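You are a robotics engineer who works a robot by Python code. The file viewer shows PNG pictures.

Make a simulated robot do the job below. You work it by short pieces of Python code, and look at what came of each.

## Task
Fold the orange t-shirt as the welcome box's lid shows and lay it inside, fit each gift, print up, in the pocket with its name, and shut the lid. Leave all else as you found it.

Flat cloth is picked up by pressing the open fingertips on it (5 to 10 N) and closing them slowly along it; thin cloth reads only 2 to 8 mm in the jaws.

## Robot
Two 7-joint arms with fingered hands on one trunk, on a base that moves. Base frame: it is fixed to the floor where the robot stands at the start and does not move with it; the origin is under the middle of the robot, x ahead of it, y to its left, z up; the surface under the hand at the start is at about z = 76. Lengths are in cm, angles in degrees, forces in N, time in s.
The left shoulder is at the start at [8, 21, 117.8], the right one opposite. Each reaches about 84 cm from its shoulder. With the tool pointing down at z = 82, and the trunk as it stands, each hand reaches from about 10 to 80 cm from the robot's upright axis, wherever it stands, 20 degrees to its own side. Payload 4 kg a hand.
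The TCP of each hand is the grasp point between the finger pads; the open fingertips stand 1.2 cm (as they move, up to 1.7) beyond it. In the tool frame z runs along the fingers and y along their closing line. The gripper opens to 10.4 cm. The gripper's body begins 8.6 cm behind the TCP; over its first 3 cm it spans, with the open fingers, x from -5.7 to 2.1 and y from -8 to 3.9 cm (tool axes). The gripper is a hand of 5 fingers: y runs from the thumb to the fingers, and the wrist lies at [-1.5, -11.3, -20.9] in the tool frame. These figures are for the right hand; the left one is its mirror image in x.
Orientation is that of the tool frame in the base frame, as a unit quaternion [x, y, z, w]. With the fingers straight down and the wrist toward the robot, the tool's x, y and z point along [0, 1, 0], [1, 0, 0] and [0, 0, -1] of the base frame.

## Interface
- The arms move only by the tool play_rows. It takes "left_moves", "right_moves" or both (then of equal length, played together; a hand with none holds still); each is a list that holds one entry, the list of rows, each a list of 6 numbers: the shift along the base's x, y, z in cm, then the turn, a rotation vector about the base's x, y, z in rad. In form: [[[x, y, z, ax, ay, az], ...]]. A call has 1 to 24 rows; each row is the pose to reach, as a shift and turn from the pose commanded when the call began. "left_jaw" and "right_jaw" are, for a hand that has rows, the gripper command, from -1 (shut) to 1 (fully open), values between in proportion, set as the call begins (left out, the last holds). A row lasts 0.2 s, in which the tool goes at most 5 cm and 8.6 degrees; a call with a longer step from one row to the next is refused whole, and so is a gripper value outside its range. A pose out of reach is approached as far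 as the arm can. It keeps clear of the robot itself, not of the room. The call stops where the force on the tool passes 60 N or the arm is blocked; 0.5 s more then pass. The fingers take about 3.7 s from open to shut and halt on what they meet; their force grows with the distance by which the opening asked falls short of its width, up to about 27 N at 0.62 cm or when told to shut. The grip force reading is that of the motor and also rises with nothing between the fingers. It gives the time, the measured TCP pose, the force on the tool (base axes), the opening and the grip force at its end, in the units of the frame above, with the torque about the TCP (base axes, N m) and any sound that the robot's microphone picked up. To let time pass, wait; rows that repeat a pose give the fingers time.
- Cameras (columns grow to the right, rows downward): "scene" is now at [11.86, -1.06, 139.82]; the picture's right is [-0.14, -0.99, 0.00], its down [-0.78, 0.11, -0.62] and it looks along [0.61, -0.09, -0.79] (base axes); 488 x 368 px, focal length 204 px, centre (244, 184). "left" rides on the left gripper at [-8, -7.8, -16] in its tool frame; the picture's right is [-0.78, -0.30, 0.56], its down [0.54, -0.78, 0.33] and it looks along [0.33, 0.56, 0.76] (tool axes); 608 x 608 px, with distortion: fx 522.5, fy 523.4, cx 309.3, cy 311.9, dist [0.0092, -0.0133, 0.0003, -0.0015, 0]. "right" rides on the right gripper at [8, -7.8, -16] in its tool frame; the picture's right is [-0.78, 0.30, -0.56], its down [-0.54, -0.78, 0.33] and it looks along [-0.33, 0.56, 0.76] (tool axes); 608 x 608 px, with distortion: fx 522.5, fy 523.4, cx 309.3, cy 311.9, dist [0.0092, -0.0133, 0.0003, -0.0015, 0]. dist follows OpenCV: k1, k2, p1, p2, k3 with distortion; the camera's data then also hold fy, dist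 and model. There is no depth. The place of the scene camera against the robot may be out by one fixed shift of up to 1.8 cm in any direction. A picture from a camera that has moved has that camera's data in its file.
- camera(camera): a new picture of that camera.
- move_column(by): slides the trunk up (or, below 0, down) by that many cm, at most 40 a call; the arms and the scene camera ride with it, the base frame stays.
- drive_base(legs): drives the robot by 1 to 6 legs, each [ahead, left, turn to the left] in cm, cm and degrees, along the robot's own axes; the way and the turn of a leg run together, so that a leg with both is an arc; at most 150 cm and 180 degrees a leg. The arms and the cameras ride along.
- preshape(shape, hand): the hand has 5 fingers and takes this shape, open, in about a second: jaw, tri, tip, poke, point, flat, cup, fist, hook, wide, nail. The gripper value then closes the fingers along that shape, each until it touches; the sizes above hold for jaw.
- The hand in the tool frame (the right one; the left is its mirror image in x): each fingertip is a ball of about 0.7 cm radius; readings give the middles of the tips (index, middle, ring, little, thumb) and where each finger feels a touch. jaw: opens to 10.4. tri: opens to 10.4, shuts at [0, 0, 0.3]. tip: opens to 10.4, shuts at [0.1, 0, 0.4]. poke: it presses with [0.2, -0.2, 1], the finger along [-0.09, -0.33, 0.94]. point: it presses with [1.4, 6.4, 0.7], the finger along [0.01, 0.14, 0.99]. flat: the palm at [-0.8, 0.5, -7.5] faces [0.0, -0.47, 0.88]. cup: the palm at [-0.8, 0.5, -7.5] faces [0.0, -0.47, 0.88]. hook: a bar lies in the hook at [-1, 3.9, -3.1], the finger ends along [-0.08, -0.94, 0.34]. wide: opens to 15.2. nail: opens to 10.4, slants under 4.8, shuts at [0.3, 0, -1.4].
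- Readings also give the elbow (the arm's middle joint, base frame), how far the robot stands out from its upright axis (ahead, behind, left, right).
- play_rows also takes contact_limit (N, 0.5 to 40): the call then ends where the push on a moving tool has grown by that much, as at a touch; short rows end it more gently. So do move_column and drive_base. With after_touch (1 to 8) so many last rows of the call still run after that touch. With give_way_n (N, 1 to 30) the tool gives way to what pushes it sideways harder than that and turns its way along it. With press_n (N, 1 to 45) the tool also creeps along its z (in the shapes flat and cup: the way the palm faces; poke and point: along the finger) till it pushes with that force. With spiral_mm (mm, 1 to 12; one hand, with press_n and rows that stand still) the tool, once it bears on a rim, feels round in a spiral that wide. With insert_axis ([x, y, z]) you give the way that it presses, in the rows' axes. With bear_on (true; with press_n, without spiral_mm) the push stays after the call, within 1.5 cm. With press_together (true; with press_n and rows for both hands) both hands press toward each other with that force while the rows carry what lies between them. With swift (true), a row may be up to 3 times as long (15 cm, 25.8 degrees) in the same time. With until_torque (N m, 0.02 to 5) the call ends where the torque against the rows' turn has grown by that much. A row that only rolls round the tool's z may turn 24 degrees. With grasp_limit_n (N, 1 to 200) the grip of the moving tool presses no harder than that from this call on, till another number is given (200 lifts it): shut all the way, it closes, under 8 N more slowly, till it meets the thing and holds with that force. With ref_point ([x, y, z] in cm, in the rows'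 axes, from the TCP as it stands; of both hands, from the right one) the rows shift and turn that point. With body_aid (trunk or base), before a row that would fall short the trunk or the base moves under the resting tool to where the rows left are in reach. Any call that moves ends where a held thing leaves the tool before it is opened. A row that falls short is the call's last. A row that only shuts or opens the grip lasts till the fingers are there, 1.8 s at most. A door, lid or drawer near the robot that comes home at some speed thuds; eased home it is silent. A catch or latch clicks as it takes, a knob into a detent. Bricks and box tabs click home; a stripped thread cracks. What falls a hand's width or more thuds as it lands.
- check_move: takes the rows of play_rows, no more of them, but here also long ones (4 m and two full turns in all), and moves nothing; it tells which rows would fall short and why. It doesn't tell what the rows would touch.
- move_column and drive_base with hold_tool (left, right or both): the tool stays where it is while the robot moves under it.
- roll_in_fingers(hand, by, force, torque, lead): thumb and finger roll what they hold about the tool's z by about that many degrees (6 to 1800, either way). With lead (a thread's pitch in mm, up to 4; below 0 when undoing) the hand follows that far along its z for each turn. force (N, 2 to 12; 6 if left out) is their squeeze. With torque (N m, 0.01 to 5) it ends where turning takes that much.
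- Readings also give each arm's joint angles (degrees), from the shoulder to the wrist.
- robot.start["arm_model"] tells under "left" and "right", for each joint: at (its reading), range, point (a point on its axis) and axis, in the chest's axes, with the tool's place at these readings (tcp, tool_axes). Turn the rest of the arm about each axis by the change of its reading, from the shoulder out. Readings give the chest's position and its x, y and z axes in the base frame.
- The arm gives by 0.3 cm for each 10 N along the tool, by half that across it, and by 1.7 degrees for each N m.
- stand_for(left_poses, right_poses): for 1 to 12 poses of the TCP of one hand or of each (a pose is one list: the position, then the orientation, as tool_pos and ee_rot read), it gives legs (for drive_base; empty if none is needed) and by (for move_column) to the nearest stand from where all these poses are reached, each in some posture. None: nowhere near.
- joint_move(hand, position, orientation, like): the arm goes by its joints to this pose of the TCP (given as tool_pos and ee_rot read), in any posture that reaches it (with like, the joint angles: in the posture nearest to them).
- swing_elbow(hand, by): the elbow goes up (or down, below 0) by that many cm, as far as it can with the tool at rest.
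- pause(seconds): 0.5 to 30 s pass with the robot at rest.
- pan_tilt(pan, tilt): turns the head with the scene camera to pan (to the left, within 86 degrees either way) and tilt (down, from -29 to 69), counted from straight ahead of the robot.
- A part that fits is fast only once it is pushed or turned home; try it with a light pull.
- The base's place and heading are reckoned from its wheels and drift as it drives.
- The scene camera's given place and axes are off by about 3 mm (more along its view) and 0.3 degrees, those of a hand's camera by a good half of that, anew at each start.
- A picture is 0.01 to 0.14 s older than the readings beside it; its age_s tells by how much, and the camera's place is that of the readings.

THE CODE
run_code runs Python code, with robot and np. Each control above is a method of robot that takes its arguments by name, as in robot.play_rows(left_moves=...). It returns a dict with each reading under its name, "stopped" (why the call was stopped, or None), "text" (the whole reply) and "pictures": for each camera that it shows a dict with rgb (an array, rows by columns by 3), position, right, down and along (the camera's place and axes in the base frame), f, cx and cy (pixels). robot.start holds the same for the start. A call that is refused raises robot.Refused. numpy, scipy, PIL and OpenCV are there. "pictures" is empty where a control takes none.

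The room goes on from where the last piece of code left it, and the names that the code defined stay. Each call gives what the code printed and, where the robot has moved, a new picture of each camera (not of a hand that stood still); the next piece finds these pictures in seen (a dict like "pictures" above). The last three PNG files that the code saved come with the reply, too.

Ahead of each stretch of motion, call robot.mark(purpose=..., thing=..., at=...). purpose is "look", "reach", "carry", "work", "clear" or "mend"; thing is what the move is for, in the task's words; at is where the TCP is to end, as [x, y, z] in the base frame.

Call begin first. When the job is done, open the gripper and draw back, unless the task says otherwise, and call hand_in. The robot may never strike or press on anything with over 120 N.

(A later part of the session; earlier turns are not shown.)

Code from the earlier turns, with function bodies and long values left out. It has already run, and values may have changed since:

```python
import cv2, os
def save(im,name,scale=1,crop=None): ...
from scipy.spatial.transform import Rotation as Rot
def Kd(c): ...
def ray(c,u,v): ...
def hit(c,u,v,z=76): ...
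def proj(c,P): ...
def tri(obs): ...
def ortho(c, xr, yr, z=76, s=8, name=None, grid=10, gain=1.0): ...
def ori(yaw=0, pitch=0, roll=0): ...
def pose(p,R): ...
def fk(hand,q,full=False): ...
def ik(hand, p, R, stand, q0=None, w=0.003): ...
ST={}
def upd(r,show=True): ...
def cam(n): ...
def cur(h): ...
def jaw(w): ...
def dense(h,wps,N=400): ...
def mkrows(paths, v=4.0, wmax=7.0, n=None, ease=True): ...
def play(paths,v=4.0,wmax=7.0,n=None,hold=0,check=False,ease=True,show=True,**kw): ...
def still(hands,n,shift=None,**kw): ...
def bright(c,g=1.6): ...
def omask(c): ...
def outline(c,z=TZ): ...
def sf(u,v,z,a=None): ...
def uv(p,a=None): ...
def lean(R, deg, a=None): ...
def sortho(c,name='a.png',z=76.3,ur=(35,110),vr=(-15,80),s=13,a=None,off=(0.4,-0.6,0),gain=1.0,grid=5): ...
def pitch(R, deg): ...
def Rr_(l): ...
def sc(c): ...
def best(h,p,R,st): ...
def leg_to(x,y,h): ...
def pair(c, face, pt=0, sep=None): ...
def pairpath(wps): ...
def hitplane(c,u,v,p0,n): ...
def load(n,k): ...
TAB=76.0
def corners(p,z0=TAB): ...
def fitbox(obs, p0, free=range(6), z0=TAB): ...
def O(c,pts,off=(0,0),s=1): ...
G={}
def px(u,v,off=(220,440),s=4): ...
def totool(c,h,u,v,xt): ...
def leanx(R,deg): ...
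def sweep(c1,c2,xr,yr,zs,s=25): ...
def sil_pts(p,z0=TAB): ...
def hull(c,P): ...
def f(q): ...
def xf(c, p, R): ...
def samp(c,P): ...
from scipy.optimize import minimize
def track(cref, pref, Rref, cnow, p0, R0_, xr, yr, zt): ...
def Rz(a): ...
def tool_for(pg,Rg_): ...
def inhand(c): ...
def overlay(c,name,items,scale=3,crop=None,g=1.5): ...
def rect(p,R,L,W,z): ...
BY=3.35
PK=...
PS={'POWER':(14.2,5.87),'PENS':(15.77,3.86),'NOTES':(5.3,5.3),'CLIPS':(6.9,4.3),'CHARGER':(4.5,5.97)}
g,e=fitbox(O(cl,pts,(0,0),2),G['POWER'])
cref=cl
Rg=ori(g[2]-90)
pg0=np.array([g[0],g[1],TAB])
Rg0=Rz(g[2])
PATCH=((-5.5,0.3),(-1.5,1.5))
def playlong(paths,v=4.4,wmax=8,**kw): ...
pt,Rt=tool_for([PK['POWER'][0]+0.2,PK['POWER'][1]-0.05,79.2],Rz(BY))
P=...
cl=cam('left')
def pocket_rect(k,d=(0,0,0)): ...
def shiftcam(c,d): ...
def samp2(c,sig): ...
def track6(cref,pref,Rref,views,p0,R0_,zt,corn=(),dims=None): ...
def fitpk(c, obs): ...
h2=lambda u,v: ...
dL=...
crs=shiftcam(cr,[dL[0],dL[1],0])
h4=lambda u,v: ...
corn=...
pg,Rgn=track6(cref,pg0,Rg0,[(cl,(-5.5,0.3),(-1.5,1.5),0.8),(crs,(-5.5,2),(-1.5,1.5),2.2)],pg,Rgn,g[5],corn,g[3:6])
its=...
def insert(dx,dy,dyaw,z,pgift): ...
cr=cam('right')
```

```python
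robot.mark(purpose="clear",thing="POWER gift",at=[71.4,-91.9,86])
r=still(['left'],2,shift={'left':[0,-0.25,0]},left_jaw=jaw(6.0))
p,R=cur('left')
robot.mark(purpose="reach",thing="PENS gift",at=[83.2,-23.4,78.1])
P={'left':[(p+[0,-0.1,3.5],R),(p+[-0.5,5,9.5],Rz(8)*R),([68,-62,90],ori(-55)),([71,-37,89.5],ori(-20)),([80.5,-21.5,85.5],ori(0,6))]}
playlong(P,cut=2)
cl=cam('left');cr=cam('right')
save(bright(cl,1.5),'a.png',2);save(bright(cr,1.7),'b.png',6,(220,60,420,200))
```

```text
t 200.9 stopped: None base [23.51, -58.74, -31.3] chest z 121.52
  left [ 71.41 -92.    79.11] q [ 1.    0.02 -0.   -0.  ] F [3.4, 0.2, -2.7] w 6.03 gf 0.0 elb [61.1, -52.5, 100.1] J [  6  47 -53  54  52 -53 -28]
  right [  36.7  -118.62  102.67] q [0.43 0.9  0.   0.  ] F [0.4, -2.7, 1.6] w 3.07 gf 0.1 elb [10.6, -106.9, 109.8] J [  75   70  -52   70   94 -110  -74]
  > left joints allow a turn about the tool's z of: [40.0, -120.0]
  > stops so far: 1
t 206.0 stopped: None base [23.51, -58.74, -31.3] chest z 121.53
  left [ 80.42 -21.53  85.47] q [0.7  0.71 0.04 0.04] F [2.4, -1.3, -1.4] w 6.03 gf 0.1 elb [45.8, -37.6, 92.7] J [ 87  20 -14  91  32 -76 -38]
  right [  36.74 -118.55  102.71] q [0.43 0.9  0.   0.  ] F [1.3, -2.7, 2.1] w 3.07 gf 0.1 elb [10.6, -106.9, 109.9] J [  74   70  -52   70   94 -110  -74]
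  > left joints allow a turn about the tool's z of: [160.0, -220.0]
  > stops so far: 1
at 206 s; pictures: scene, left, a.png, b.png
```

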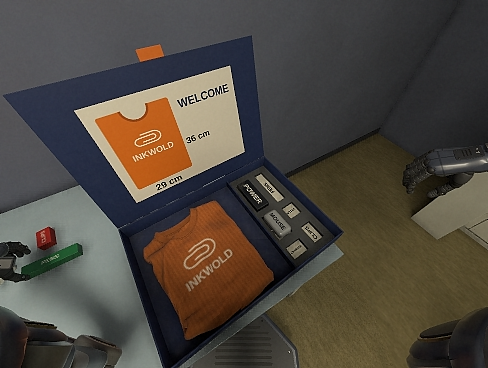

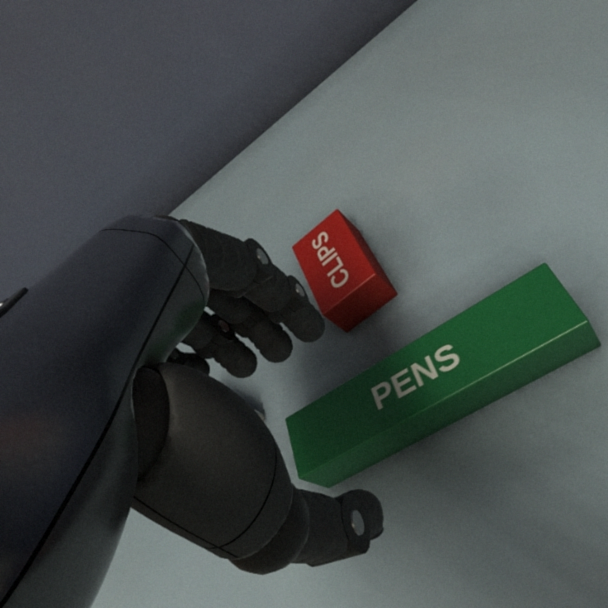

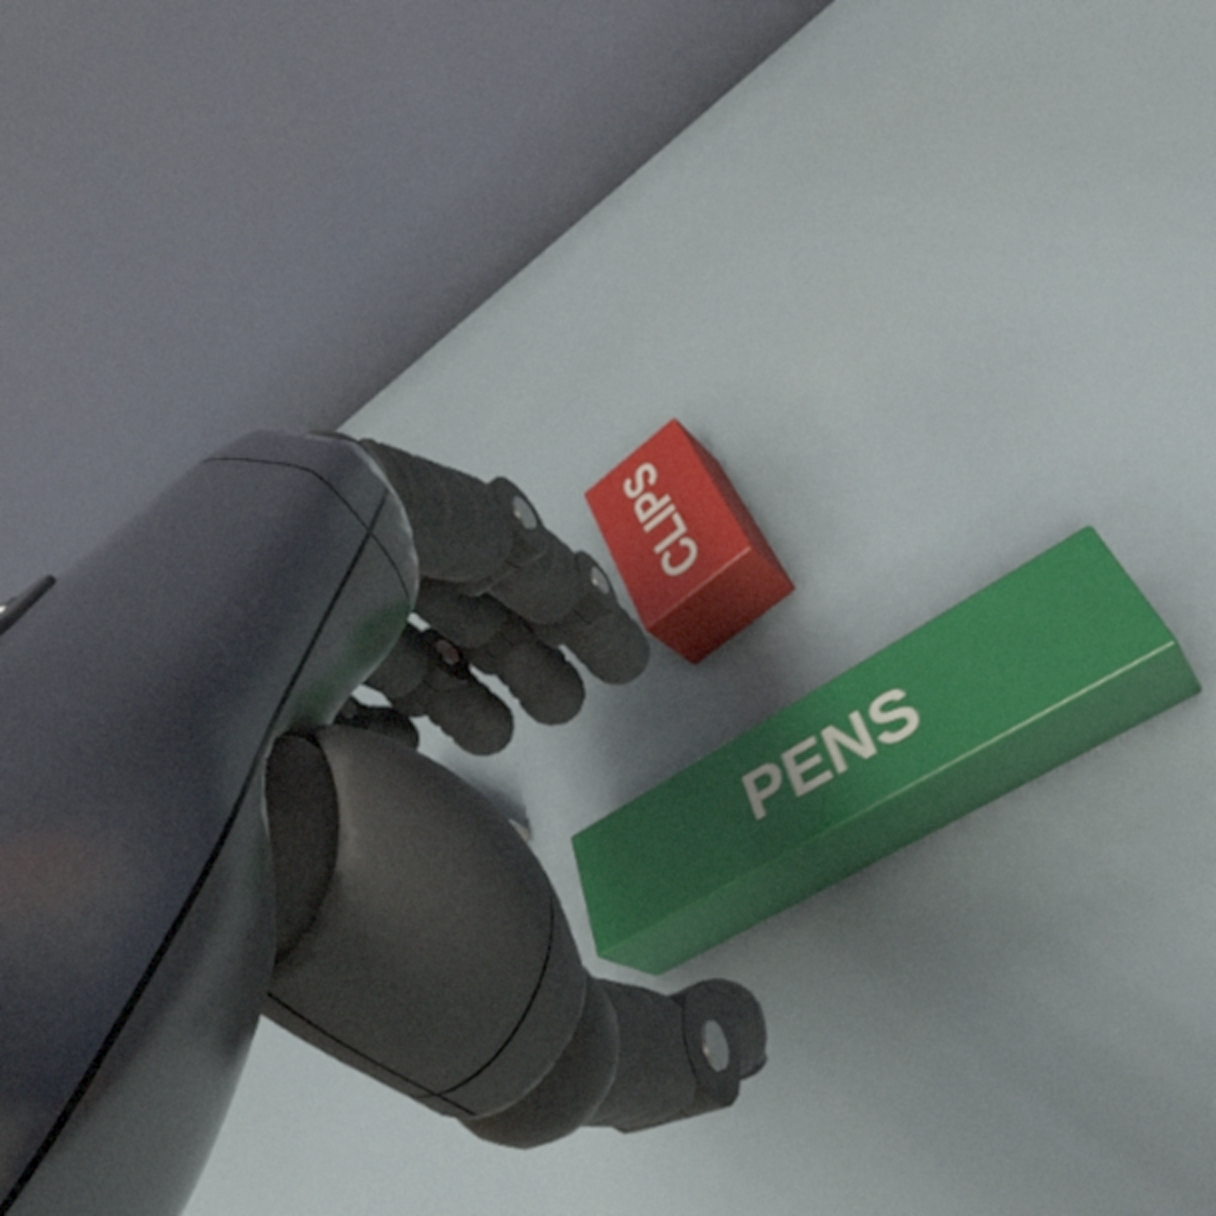

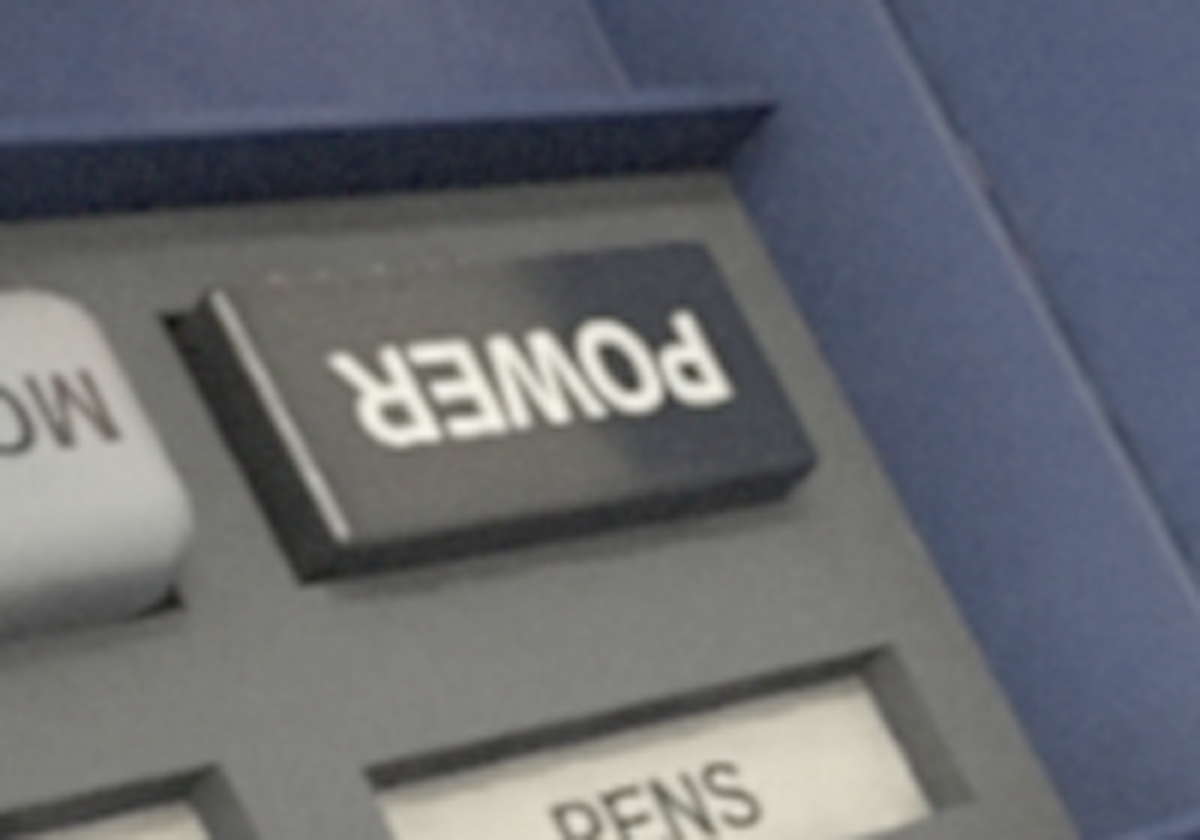

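```python
cref=cl
g,e=fitbox(O(cl,[(571,839,1),(1090,525,1),(1175,641,1),(599,957,1),(1202,689,0),(657,976,0)],(0,0),2),G['PENS']);print(g,e);G['PENS']=g
gc,e=fitbox(O(cl,[(585,494,1),(675,417,1),(751,548,1),(648,630,1),(795,588,0),(696,664,0)],(0,0),2),G['CLIPS']);print(gc,e);G['CLIPS']=gc
Rg=ori(g[2]-90,8)
tg=np.array([g[0]+0.1,g[1]-0.2,78.1])
play({'left':[(tg+[-0.3,0.1,3.4],Rg),(tg,Rg)]},v=2.0,show=False,left_jaw=jaw(5.0))
r=still(['left'],3,left_jaw=-1,grasp_limit_n=12)
print(ST['left_fingertips'])
cG=cam('left');pG,RG=cur('left')
pg0=np.array([g[0],g[1],TAB]);Rg0=Rz(g[2]);PATCH=((-3.2,0.3),(-1.1,1.1))
pg,Rgn=track(cref,pg0,Rg0,cG,pg0,Rg0,*PATCH,g[5])
IN=(RG.inv().apply(pg-pG),RG.inv()*Rgn);print(pg,Rgn.as_euler('xyz',degrees=True),IN[0])
overlay(cG,'a.png',[(rect(pg,Rgn,g[3],g[4],z),(255,0,0)) for z in (0,g[5])],scale=3,crop=(180,210,588,600),g=1.7)
```

```text
[ 83.58 -23.38  89.96  15.45   3.48   2.69] 0.2297997644999666
[ 93.66 -21.45   5.3    6.59   3.89   2.62] 0.28670554065333104
t 209.2 stopped: None base [23.51, -58.74, -31.3] chest z 121.53
  left [ 83.7  -23.61  78.06] q [0.7  0.71 0.05 0.05] F [1.9, 0.4, -1.8] w 2.96 gf 11.7 elb [45.3, -39.2, 92.2] J [ 82  17 -15  80  33 -60 -42]
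  right [  36.74 -118.56  102.71] q [0.43 0.9  0.   0.  ] F [1.4, -2.6, 2.1] w 3.07 gf 0.1 elb [10.6, -106.9, 109.9] J [  74   70  -52   70   94 -110  -74]
  > left_mean force: [2.02, -0.03, -1.77]
  > left_touch: [[-0.57, 1.76, 0.45], [1.14, 1.76, 0.23], [2.81, 1.71, -0.12], -, [-0.06, -1.84, 0.4]]
  > right_mean force: [1.36, -2.67, 2.14]
  > left joints allow a turn about the tool's z of: [140.0, -200.0]
  > stops so far: 1
[[-0.62, 2.17, 0.44], [1.24, 2.22, 0.46], [2.84, 2.16, -0.03], [4.34, 1.89, -1.22], [-0.1, -2.44, 0.27]]
track [ 0.01 -0.2   3.14] 0.978
[ 83.78 -23.37  76.  ] [ 0.   0.  93.1] [ 0.25 -0.2   2.05]
at 209 s; pictures: scene, left, a.png
```

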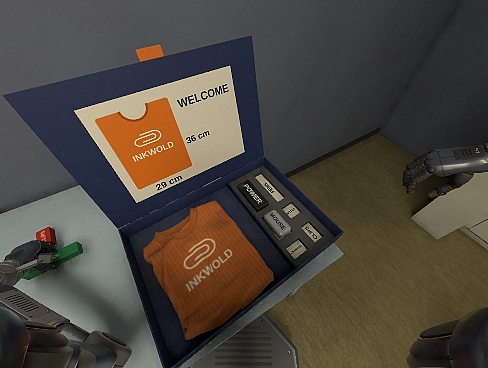

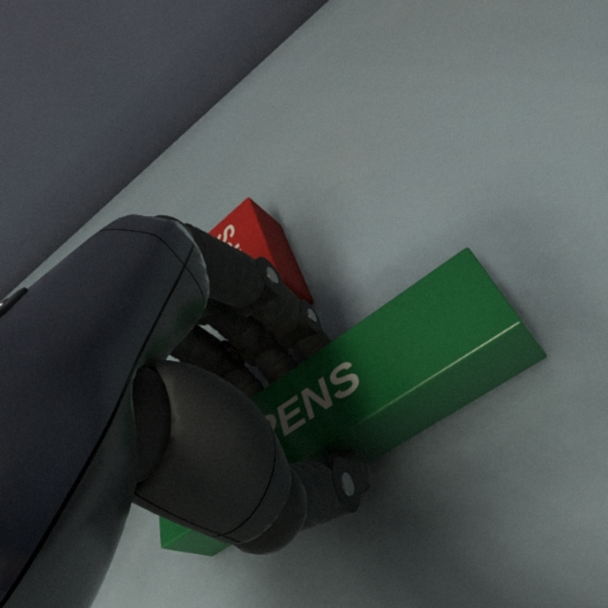

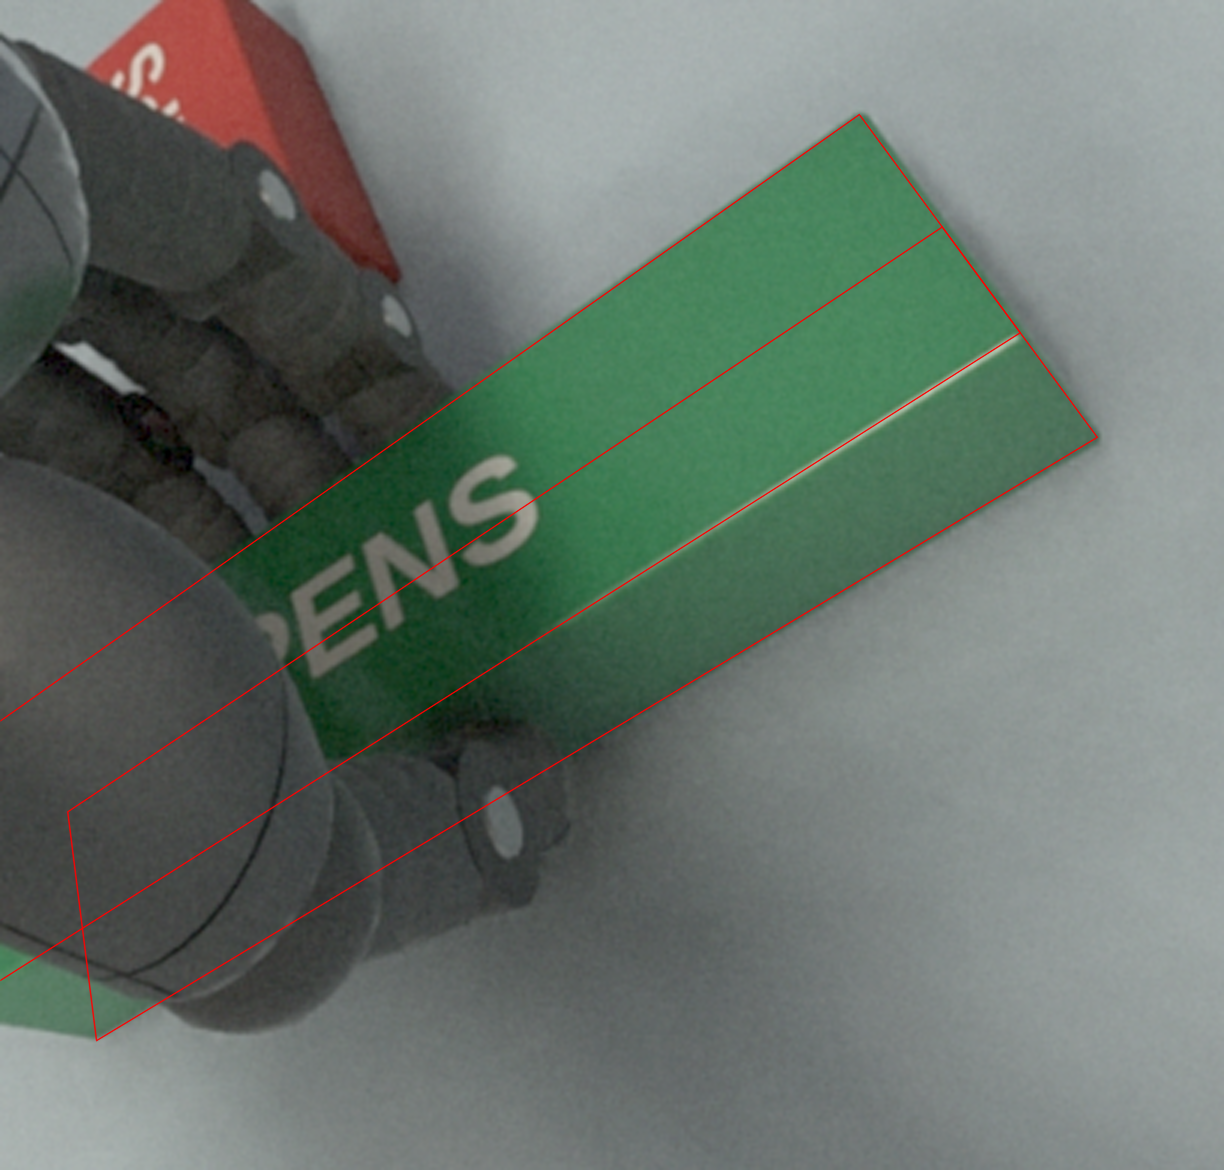

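```python
Rgt=Rz(BY+0.5)*Rot.from_euler('x',-2,degrees=True)
pt,Rt=tool_for([PK['PENS'][0]+0.15,PK['PENS'][1]+0.1,79.3],Rgt);print(pt,Rt.apply([0,0,1]))
P={'left':[(pG+[-0.5,0,5],Rg),([74,-31,89],ori(-14,8)),([68,-48,90],ori(-38,8)),([68,-70,90],ori(-64,9)),([pt[0]-0.3,pt[1]+3.5,87.5],Rt),(pt+[0,0.2,2.5],Rt),(pt,Rt)]}
robot.mark(purpose="carry",thing="PENS gift",at=[float(pt[0]),float(pt[1]),79.4])
playlong(P,cut=2)
cl=cam('left');cr=cam('right')
pg,Rgn=track(cref,pg0,Rg0,cl,*inhand(cl),*PATCH,g[5]);print(pg,Rgn.as_euler('xyz',degrees=True))
its=[(rect(pg,Rgn,g[3],g[4],z),(255,0,0)) for z in (0,g[5])]+[(pocket_rect(k,(*dL,0)),(0,255,0)) for k in ('PENS','NOTES')]
overlay(cl,'a.png',its,scale=2,g=1.7);overlay(shiftcam(cr,[*dL,0]),'b.png',its,scale=6,crop=(230,100,430,250),g=1.7)
```

```text
[ 71.86 -99.76  81.36] [ 0.   -0.17 -0.98]
t 214.5 stopped: None base [23.51, -58.74, -31.3] chest z 121.59
  left [ 71.82 -99.76  81.34] q [1.   0.01 0.   0.09] F [1.4, 0.0, -4.3] w 3.07 gf 12.0 elb [60.9, -57.2, 102.3] J [ -5  53 -47  40  64 -42 -39]
  right [  36.71 -118.59  102.7 ] q [0.43 0.9  0.   0.  ] F [0.1, -2.0, 2.3] w 3.07 gf 0.0 elb [10.5, -106.9, 109.9] J [  75   69  -52   70   94 -110  -74]
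  > left_touch: [[-0.59, 1.66, 0.28], [1.12, 1.74, 0.33], [2.75, 1.73, 0.0], -, [0.05, -1.93, 0.47]]
  > left joints allow a turn about the tool's z of: [30.0, -100.0]
  > stops so far: 1
track [ 0.14  0.07 -0.84] 0.991
[ 72.2  -99.83  79.28] [-2.16 -0.15  2.84]
at 214 s; pictures: scene, left, a.png, b.png
```

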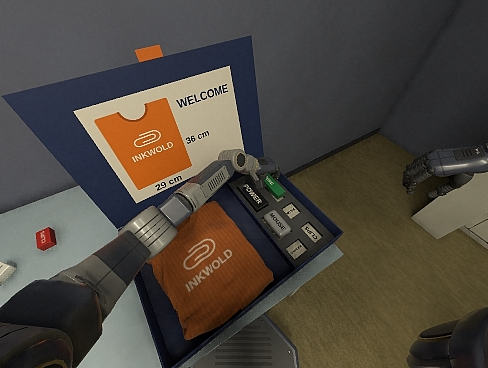

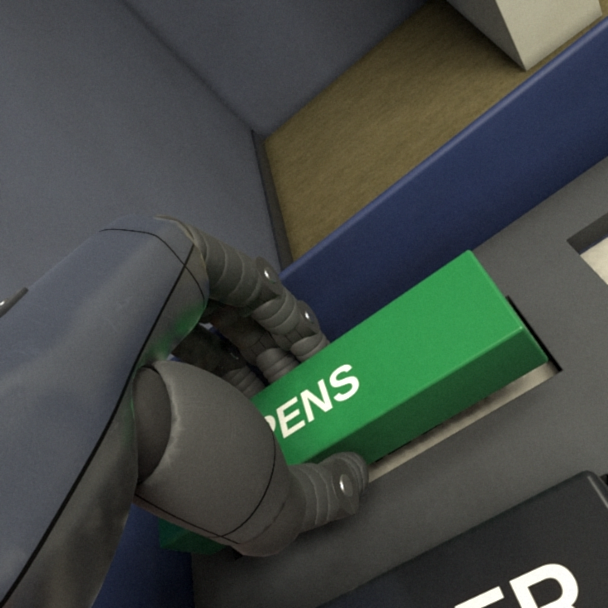

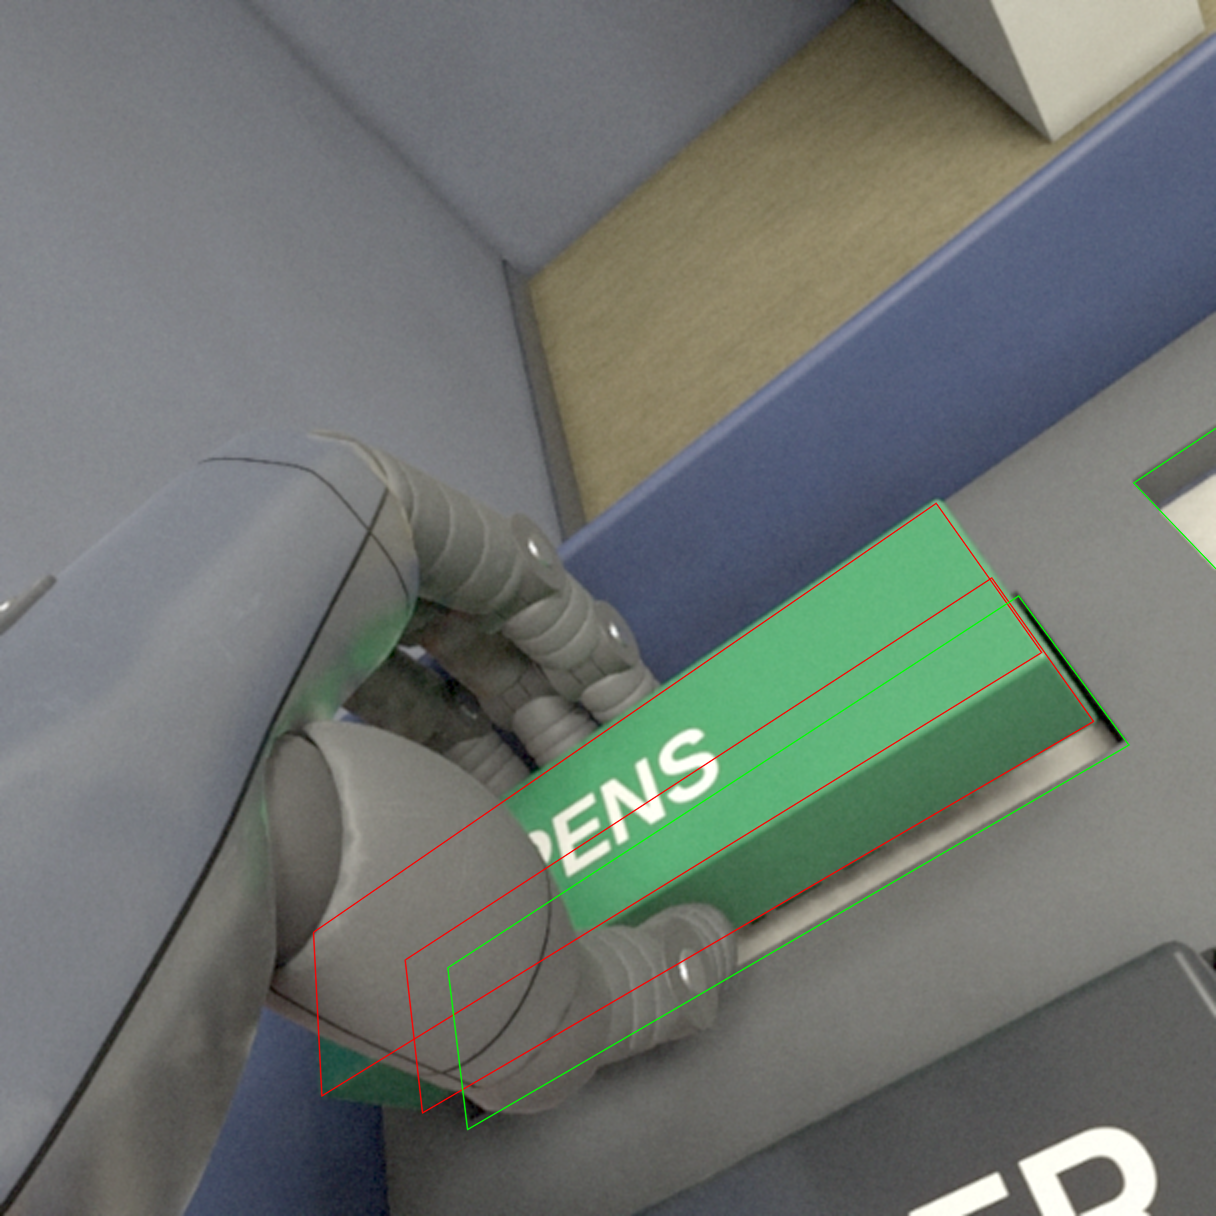

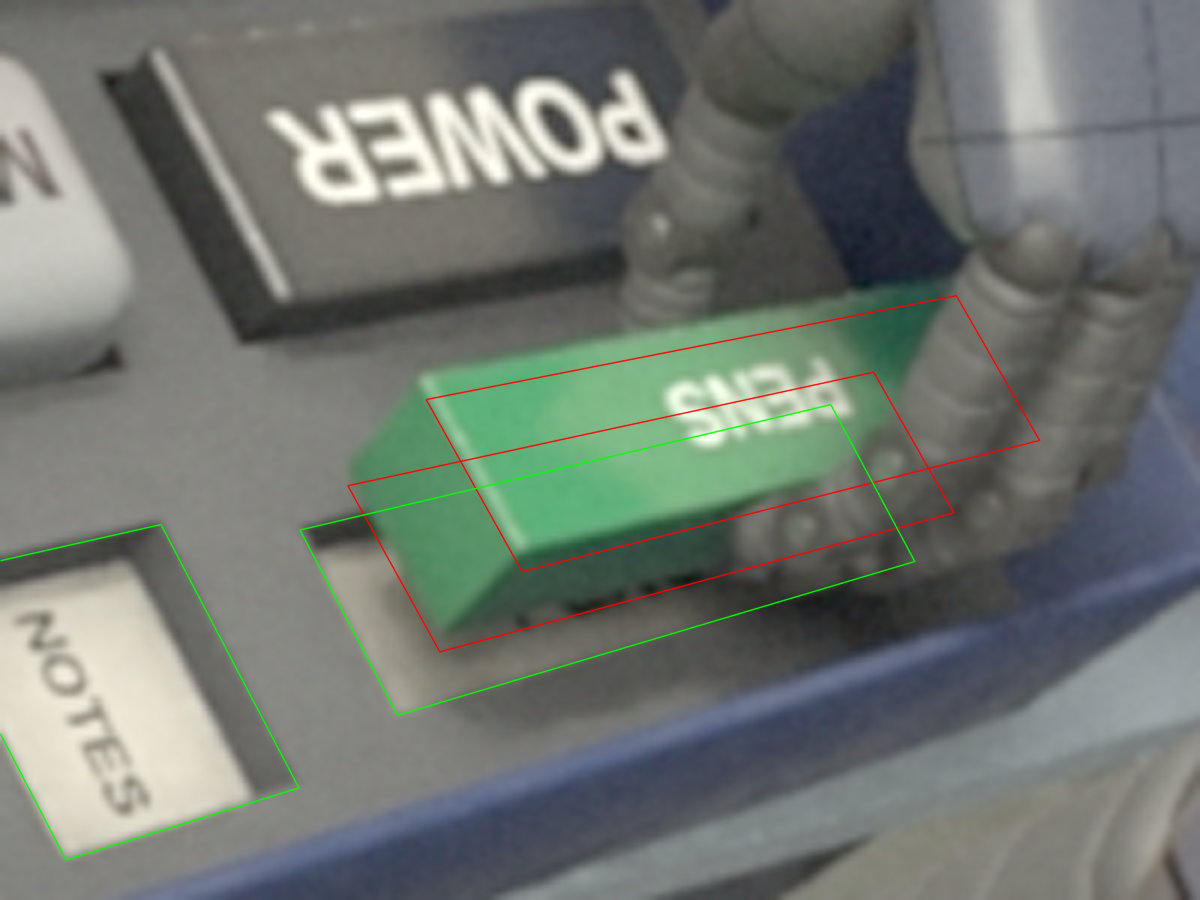

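```python
crs=shiftcam(cr,[*dL,0])
h6=lambda u,v:((u+.5)/6-.5+230,(v+.5)/6-.5+100)
corn=[(crs,*h6(424,371),(-1,1,1)),(crs,*h6(521,553),(-1,-1,1)),(crs,*h6(346,466),(-1,1,0)),(crs,*h6(441,633),(-1,-1,0)),(cl,*h2(941,498),(-1,-1,1)),(cl,*h2(1097,720),(-1,1,0)),(cl,*h2(323,1099),(1,1,1))]
pg6,Rg6=track6(cref,pg0,Rg0,[(cl,(-3.2,0.3),(-1.1,1.1),0.8),(crs,(-3.2,2),(-1.1,1.1),2.2)],pg,Rgn,g[5],corn,g[3:6])
print('target',np.array(PK['PENS'])+dL, fitpk(cl,[('PENS',*h2(1016,594)),('PENS',*h2(1127,743)),('NOTES',*h2(1133,482))]))
its=[(rect(pg6,Rg6,g[3],g[4],z),(255,0,0)) for z in (0,g[5])]+[(pocket_rect(k,(*dL,0)),(0,255,0)) for k in ('PENS','NOTES')]
overlay(cl,'a.png',its,scale=2.5,crop=(130,200,608,600),g=1.7);overlay(crs,'b.png',its,scale=6,crop=(230,100,430,250),g=1.7)
```

```text
track6 [ 72.03 -99.71  79.61] [-4.85  0.2   2.32] 0.22
[[ 0.22  0.21  0.2 ]
 [-0.05 -0.03 -0.01]]
target [  72.16 -100.01] [ 0.21 -0.03]
at 214 s; pictures: a.png, b.png
```

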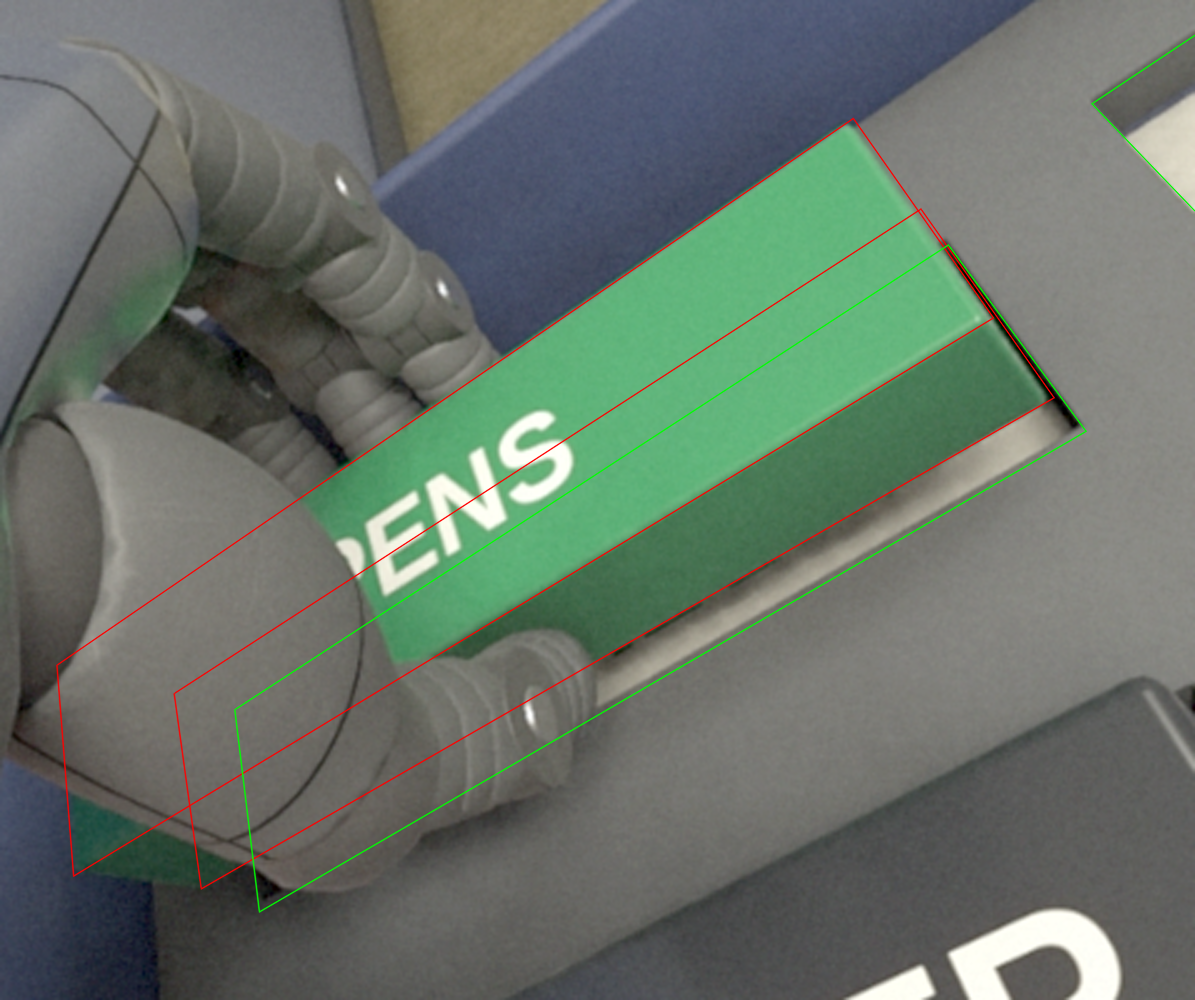

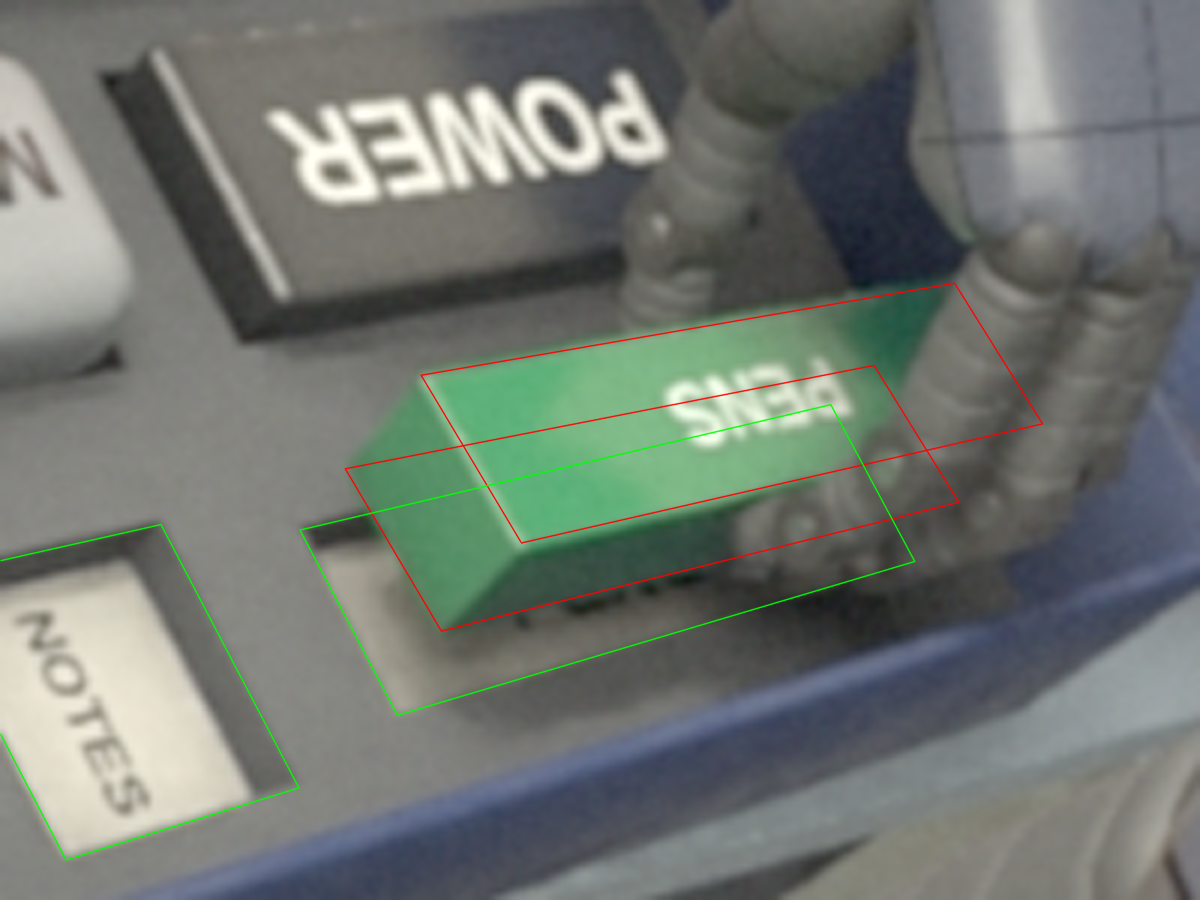

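```python
insert(0.08,-0.25,0.7,79.2,pg)
cr=cam('right');save(bright(cr,1.7),'a.png',6,(230,100,430,250))
```

```text
t 216.2 stopped: stopped in row 5 (left hand): the force on the tool changed by as much as was asked; the commanded pose now lies on the row's line, as far along as the tool got base [23.51, -58.74, -31.3] chest z 121.59
  left [  71.94 -100.1    79.37] q [1.   0.01 0.   0.09] F [0.3, -1.1, -1.1] w 3.03 gf 12.0 elb [60.3, -58.0, 102.3] J [ -7  53 -46  34  66 -39 -43]
  right [  36.71 -118.64  102.66] q [0.43 0.9  0.   0.  ] F [-0.9, -2.8, 2.0] w 3.07 gf 0.1 elb [10.6, -106.9, 109.9] J [  75   69  -52   70   94 -110  -74]
  > left_touch: [[-0.75, 1.63, 0.35], [1.13, 1.7, 0.28], [2.64, 1.69, 0.03], -, [-0.06, -2.05, 0.38]]
  > left joints allow a turn about the tool's z of: [20.0, -100.0]
  > stops so far: 1
  > stopped in row 5 (left hand): the force on the tool changed by as much as was asked; the commanded pose now lies on the row's line, as far along as the tool got
at 216 s; pictures: scene, left, a.png
```

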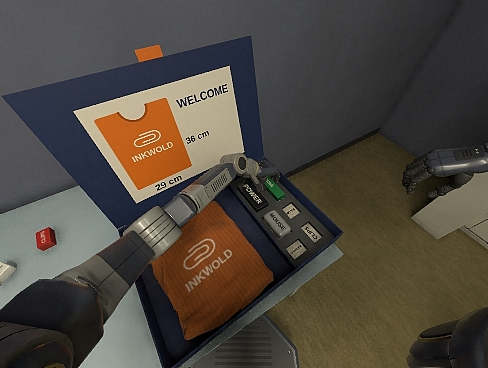

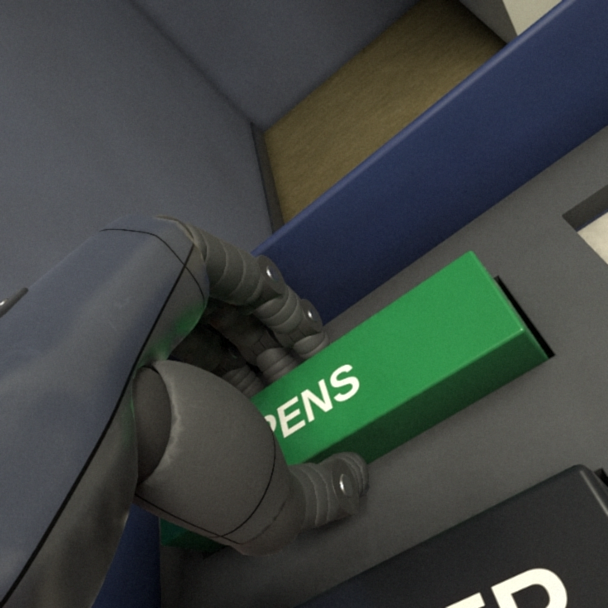

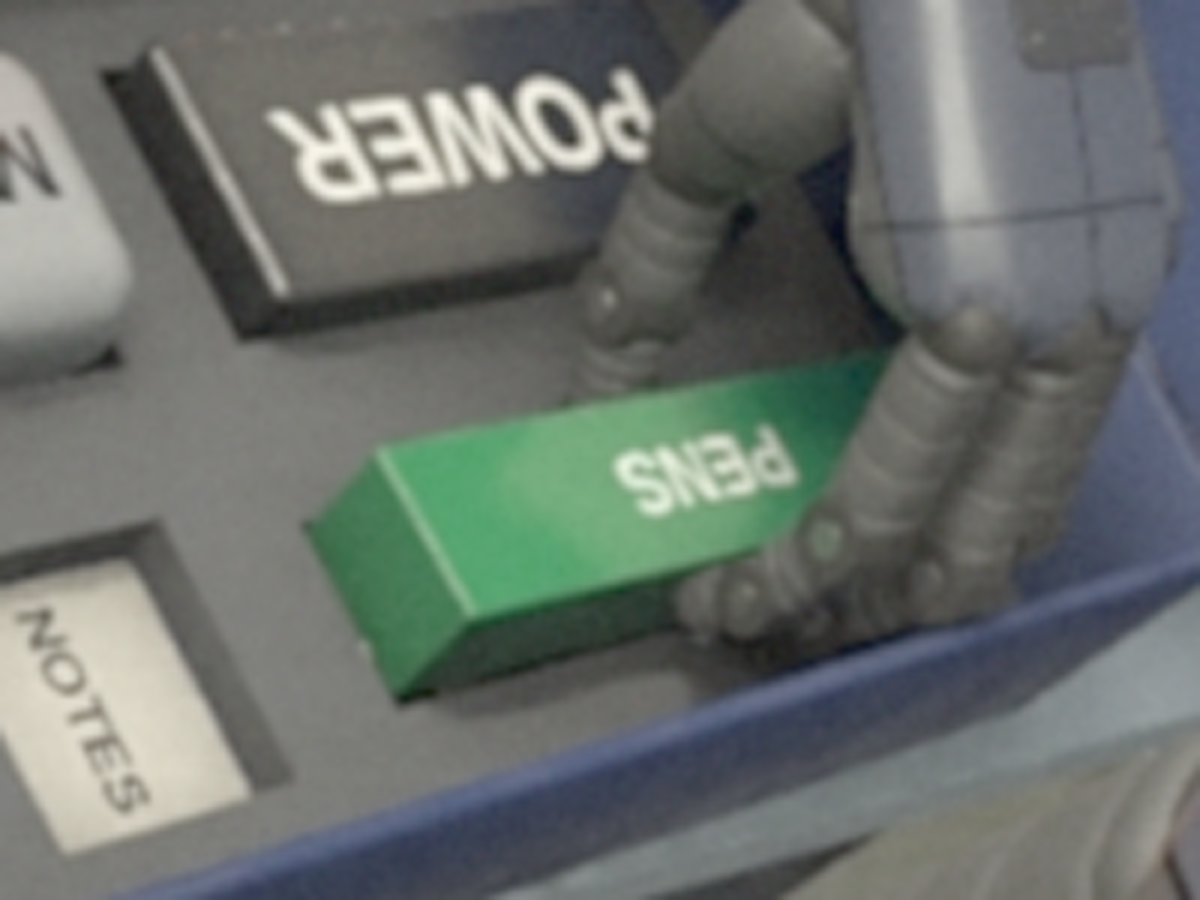

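```python
robot.mark(purpose="clear",thing="PENS gift",at=[71.9,-99,86])
r=still(['left'],2,shift={'left':[0,0.15,0.1]},left_jaw=jaw(4.0))
cr=cam('right');save(bright(cr,1.7),'a.png',6,(230,100,430,250))
```

```text
t 218.5 stopped: None base [23.51, -58.73, -31.3] chest z 121.59
  left [ 71.92 -99.86  79.55] q [1.   0.01 0.   0.09] F [0.8, -1.3, -4.8] w 4.03 gf 0.1 elb [60.4, -57.69, 102.1] J [ -6  52 -46  36  65 -39 -42]
  right [  36.71 -118.62  102.68] q [0.43 0.9  0.   0.  ] F [-0.9, -2.8, 1.9] w 3.07 gf 0.1 elb [10.6, -106.9, 109.9] J [  75   69  -52   70   94 -110  -74]
  > left joints allow a turn about the tool's z of: [20.0, -100.0]
  > stops so far: 1
at 218 s; pictures: scene, left, a.png
```

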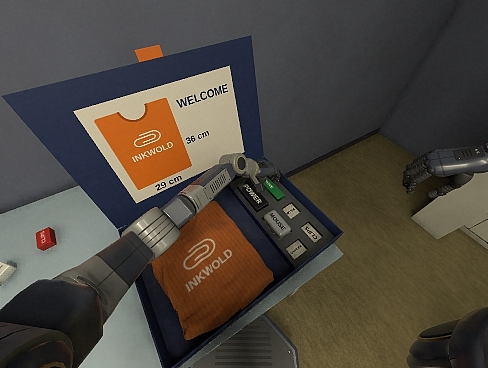

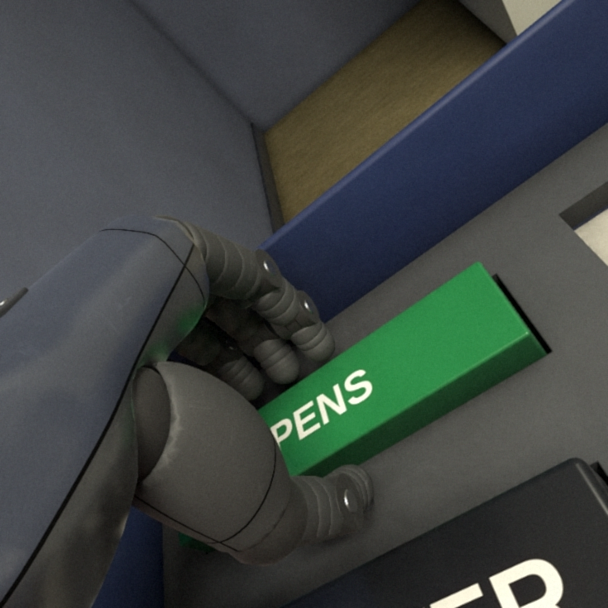

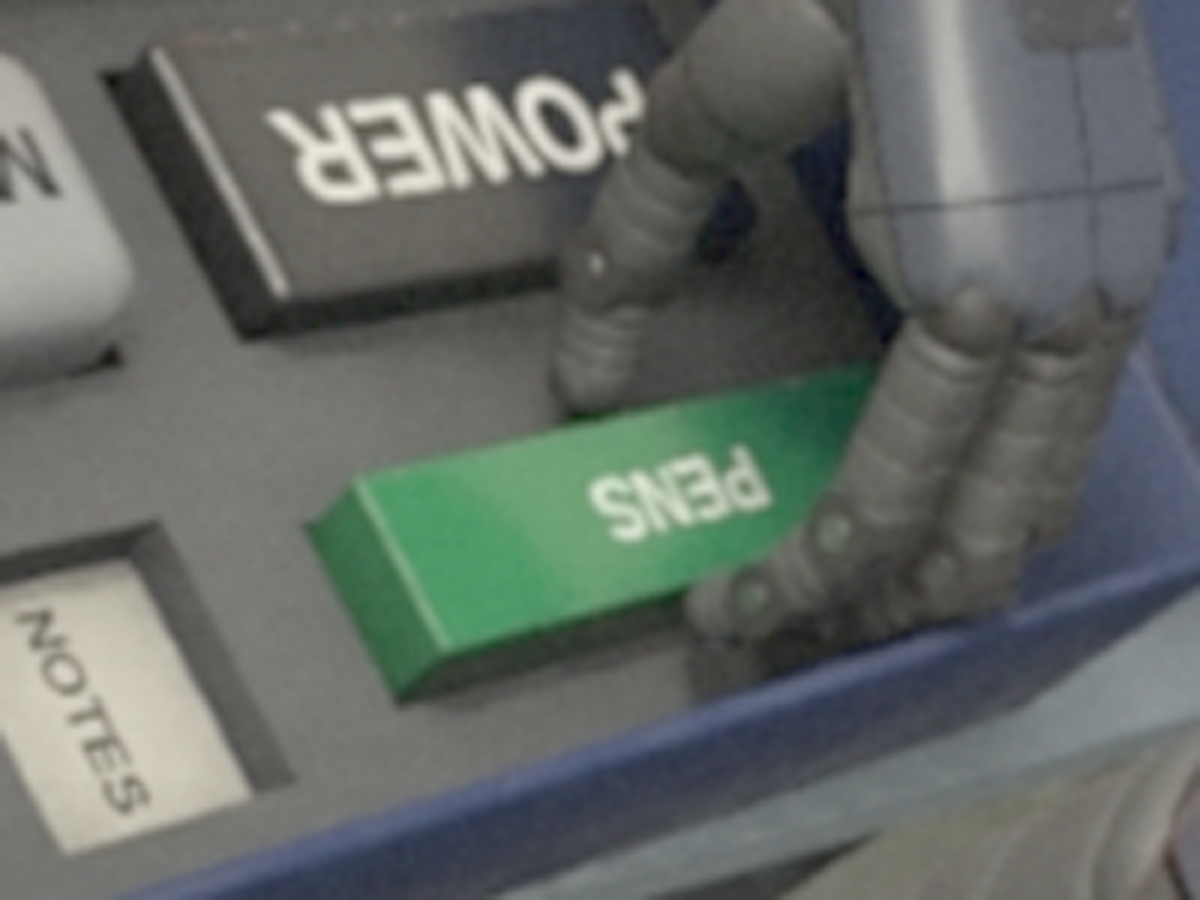

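```python
p,R=cur('left')
robot.mark(purpose="reach",thing="CLIPS gift",at=[93.7,-21.4,78.2])
P={'left':[(p+[0,0.5,3.5],R),(p+[-0.5,6,9.5],Rz(6)*R),([68,-64,90],ori(-55,4)),([72,-36,89],ori(-18)),([90,-20.5,85.5],ori(5,-3))]}
playlong(P,cut=2)
cl=cam('left');cr=cam('right')
save(bright(cl,1.5),'a.png',2);save(bright(cr,1.7),'b.png',6,(230,100,430,250))
```

```text
t 224.4 stopped: None base [23.51, -58.74, -31.3] chest z 121.57
  left [ 90.03 -20.45  85.53] q [ 0.68  0.74 -0.02 -0.02] F [2.1, 0.5, -1.9] w 3.96 gf 0.1 elb [53.7, -31.8, 97.4] J [ 76  40 -20  67  25 -73 -21]
  right [  36.76 -118.53  102.73] q [0.43 0.9  0.   0.  ] F [-1.4, -2.2, 0.9] w 3.07 gf 0.0 elb [10.6, -106.9, 109.9] J [  75   70  -52   70   94 -110  -74]
  > left joints allow a turn about the tool's z of: [70.0, -120.0]
  > stops so far: 1
at 224 s; pictures: scene, left, a.png, b.png
```

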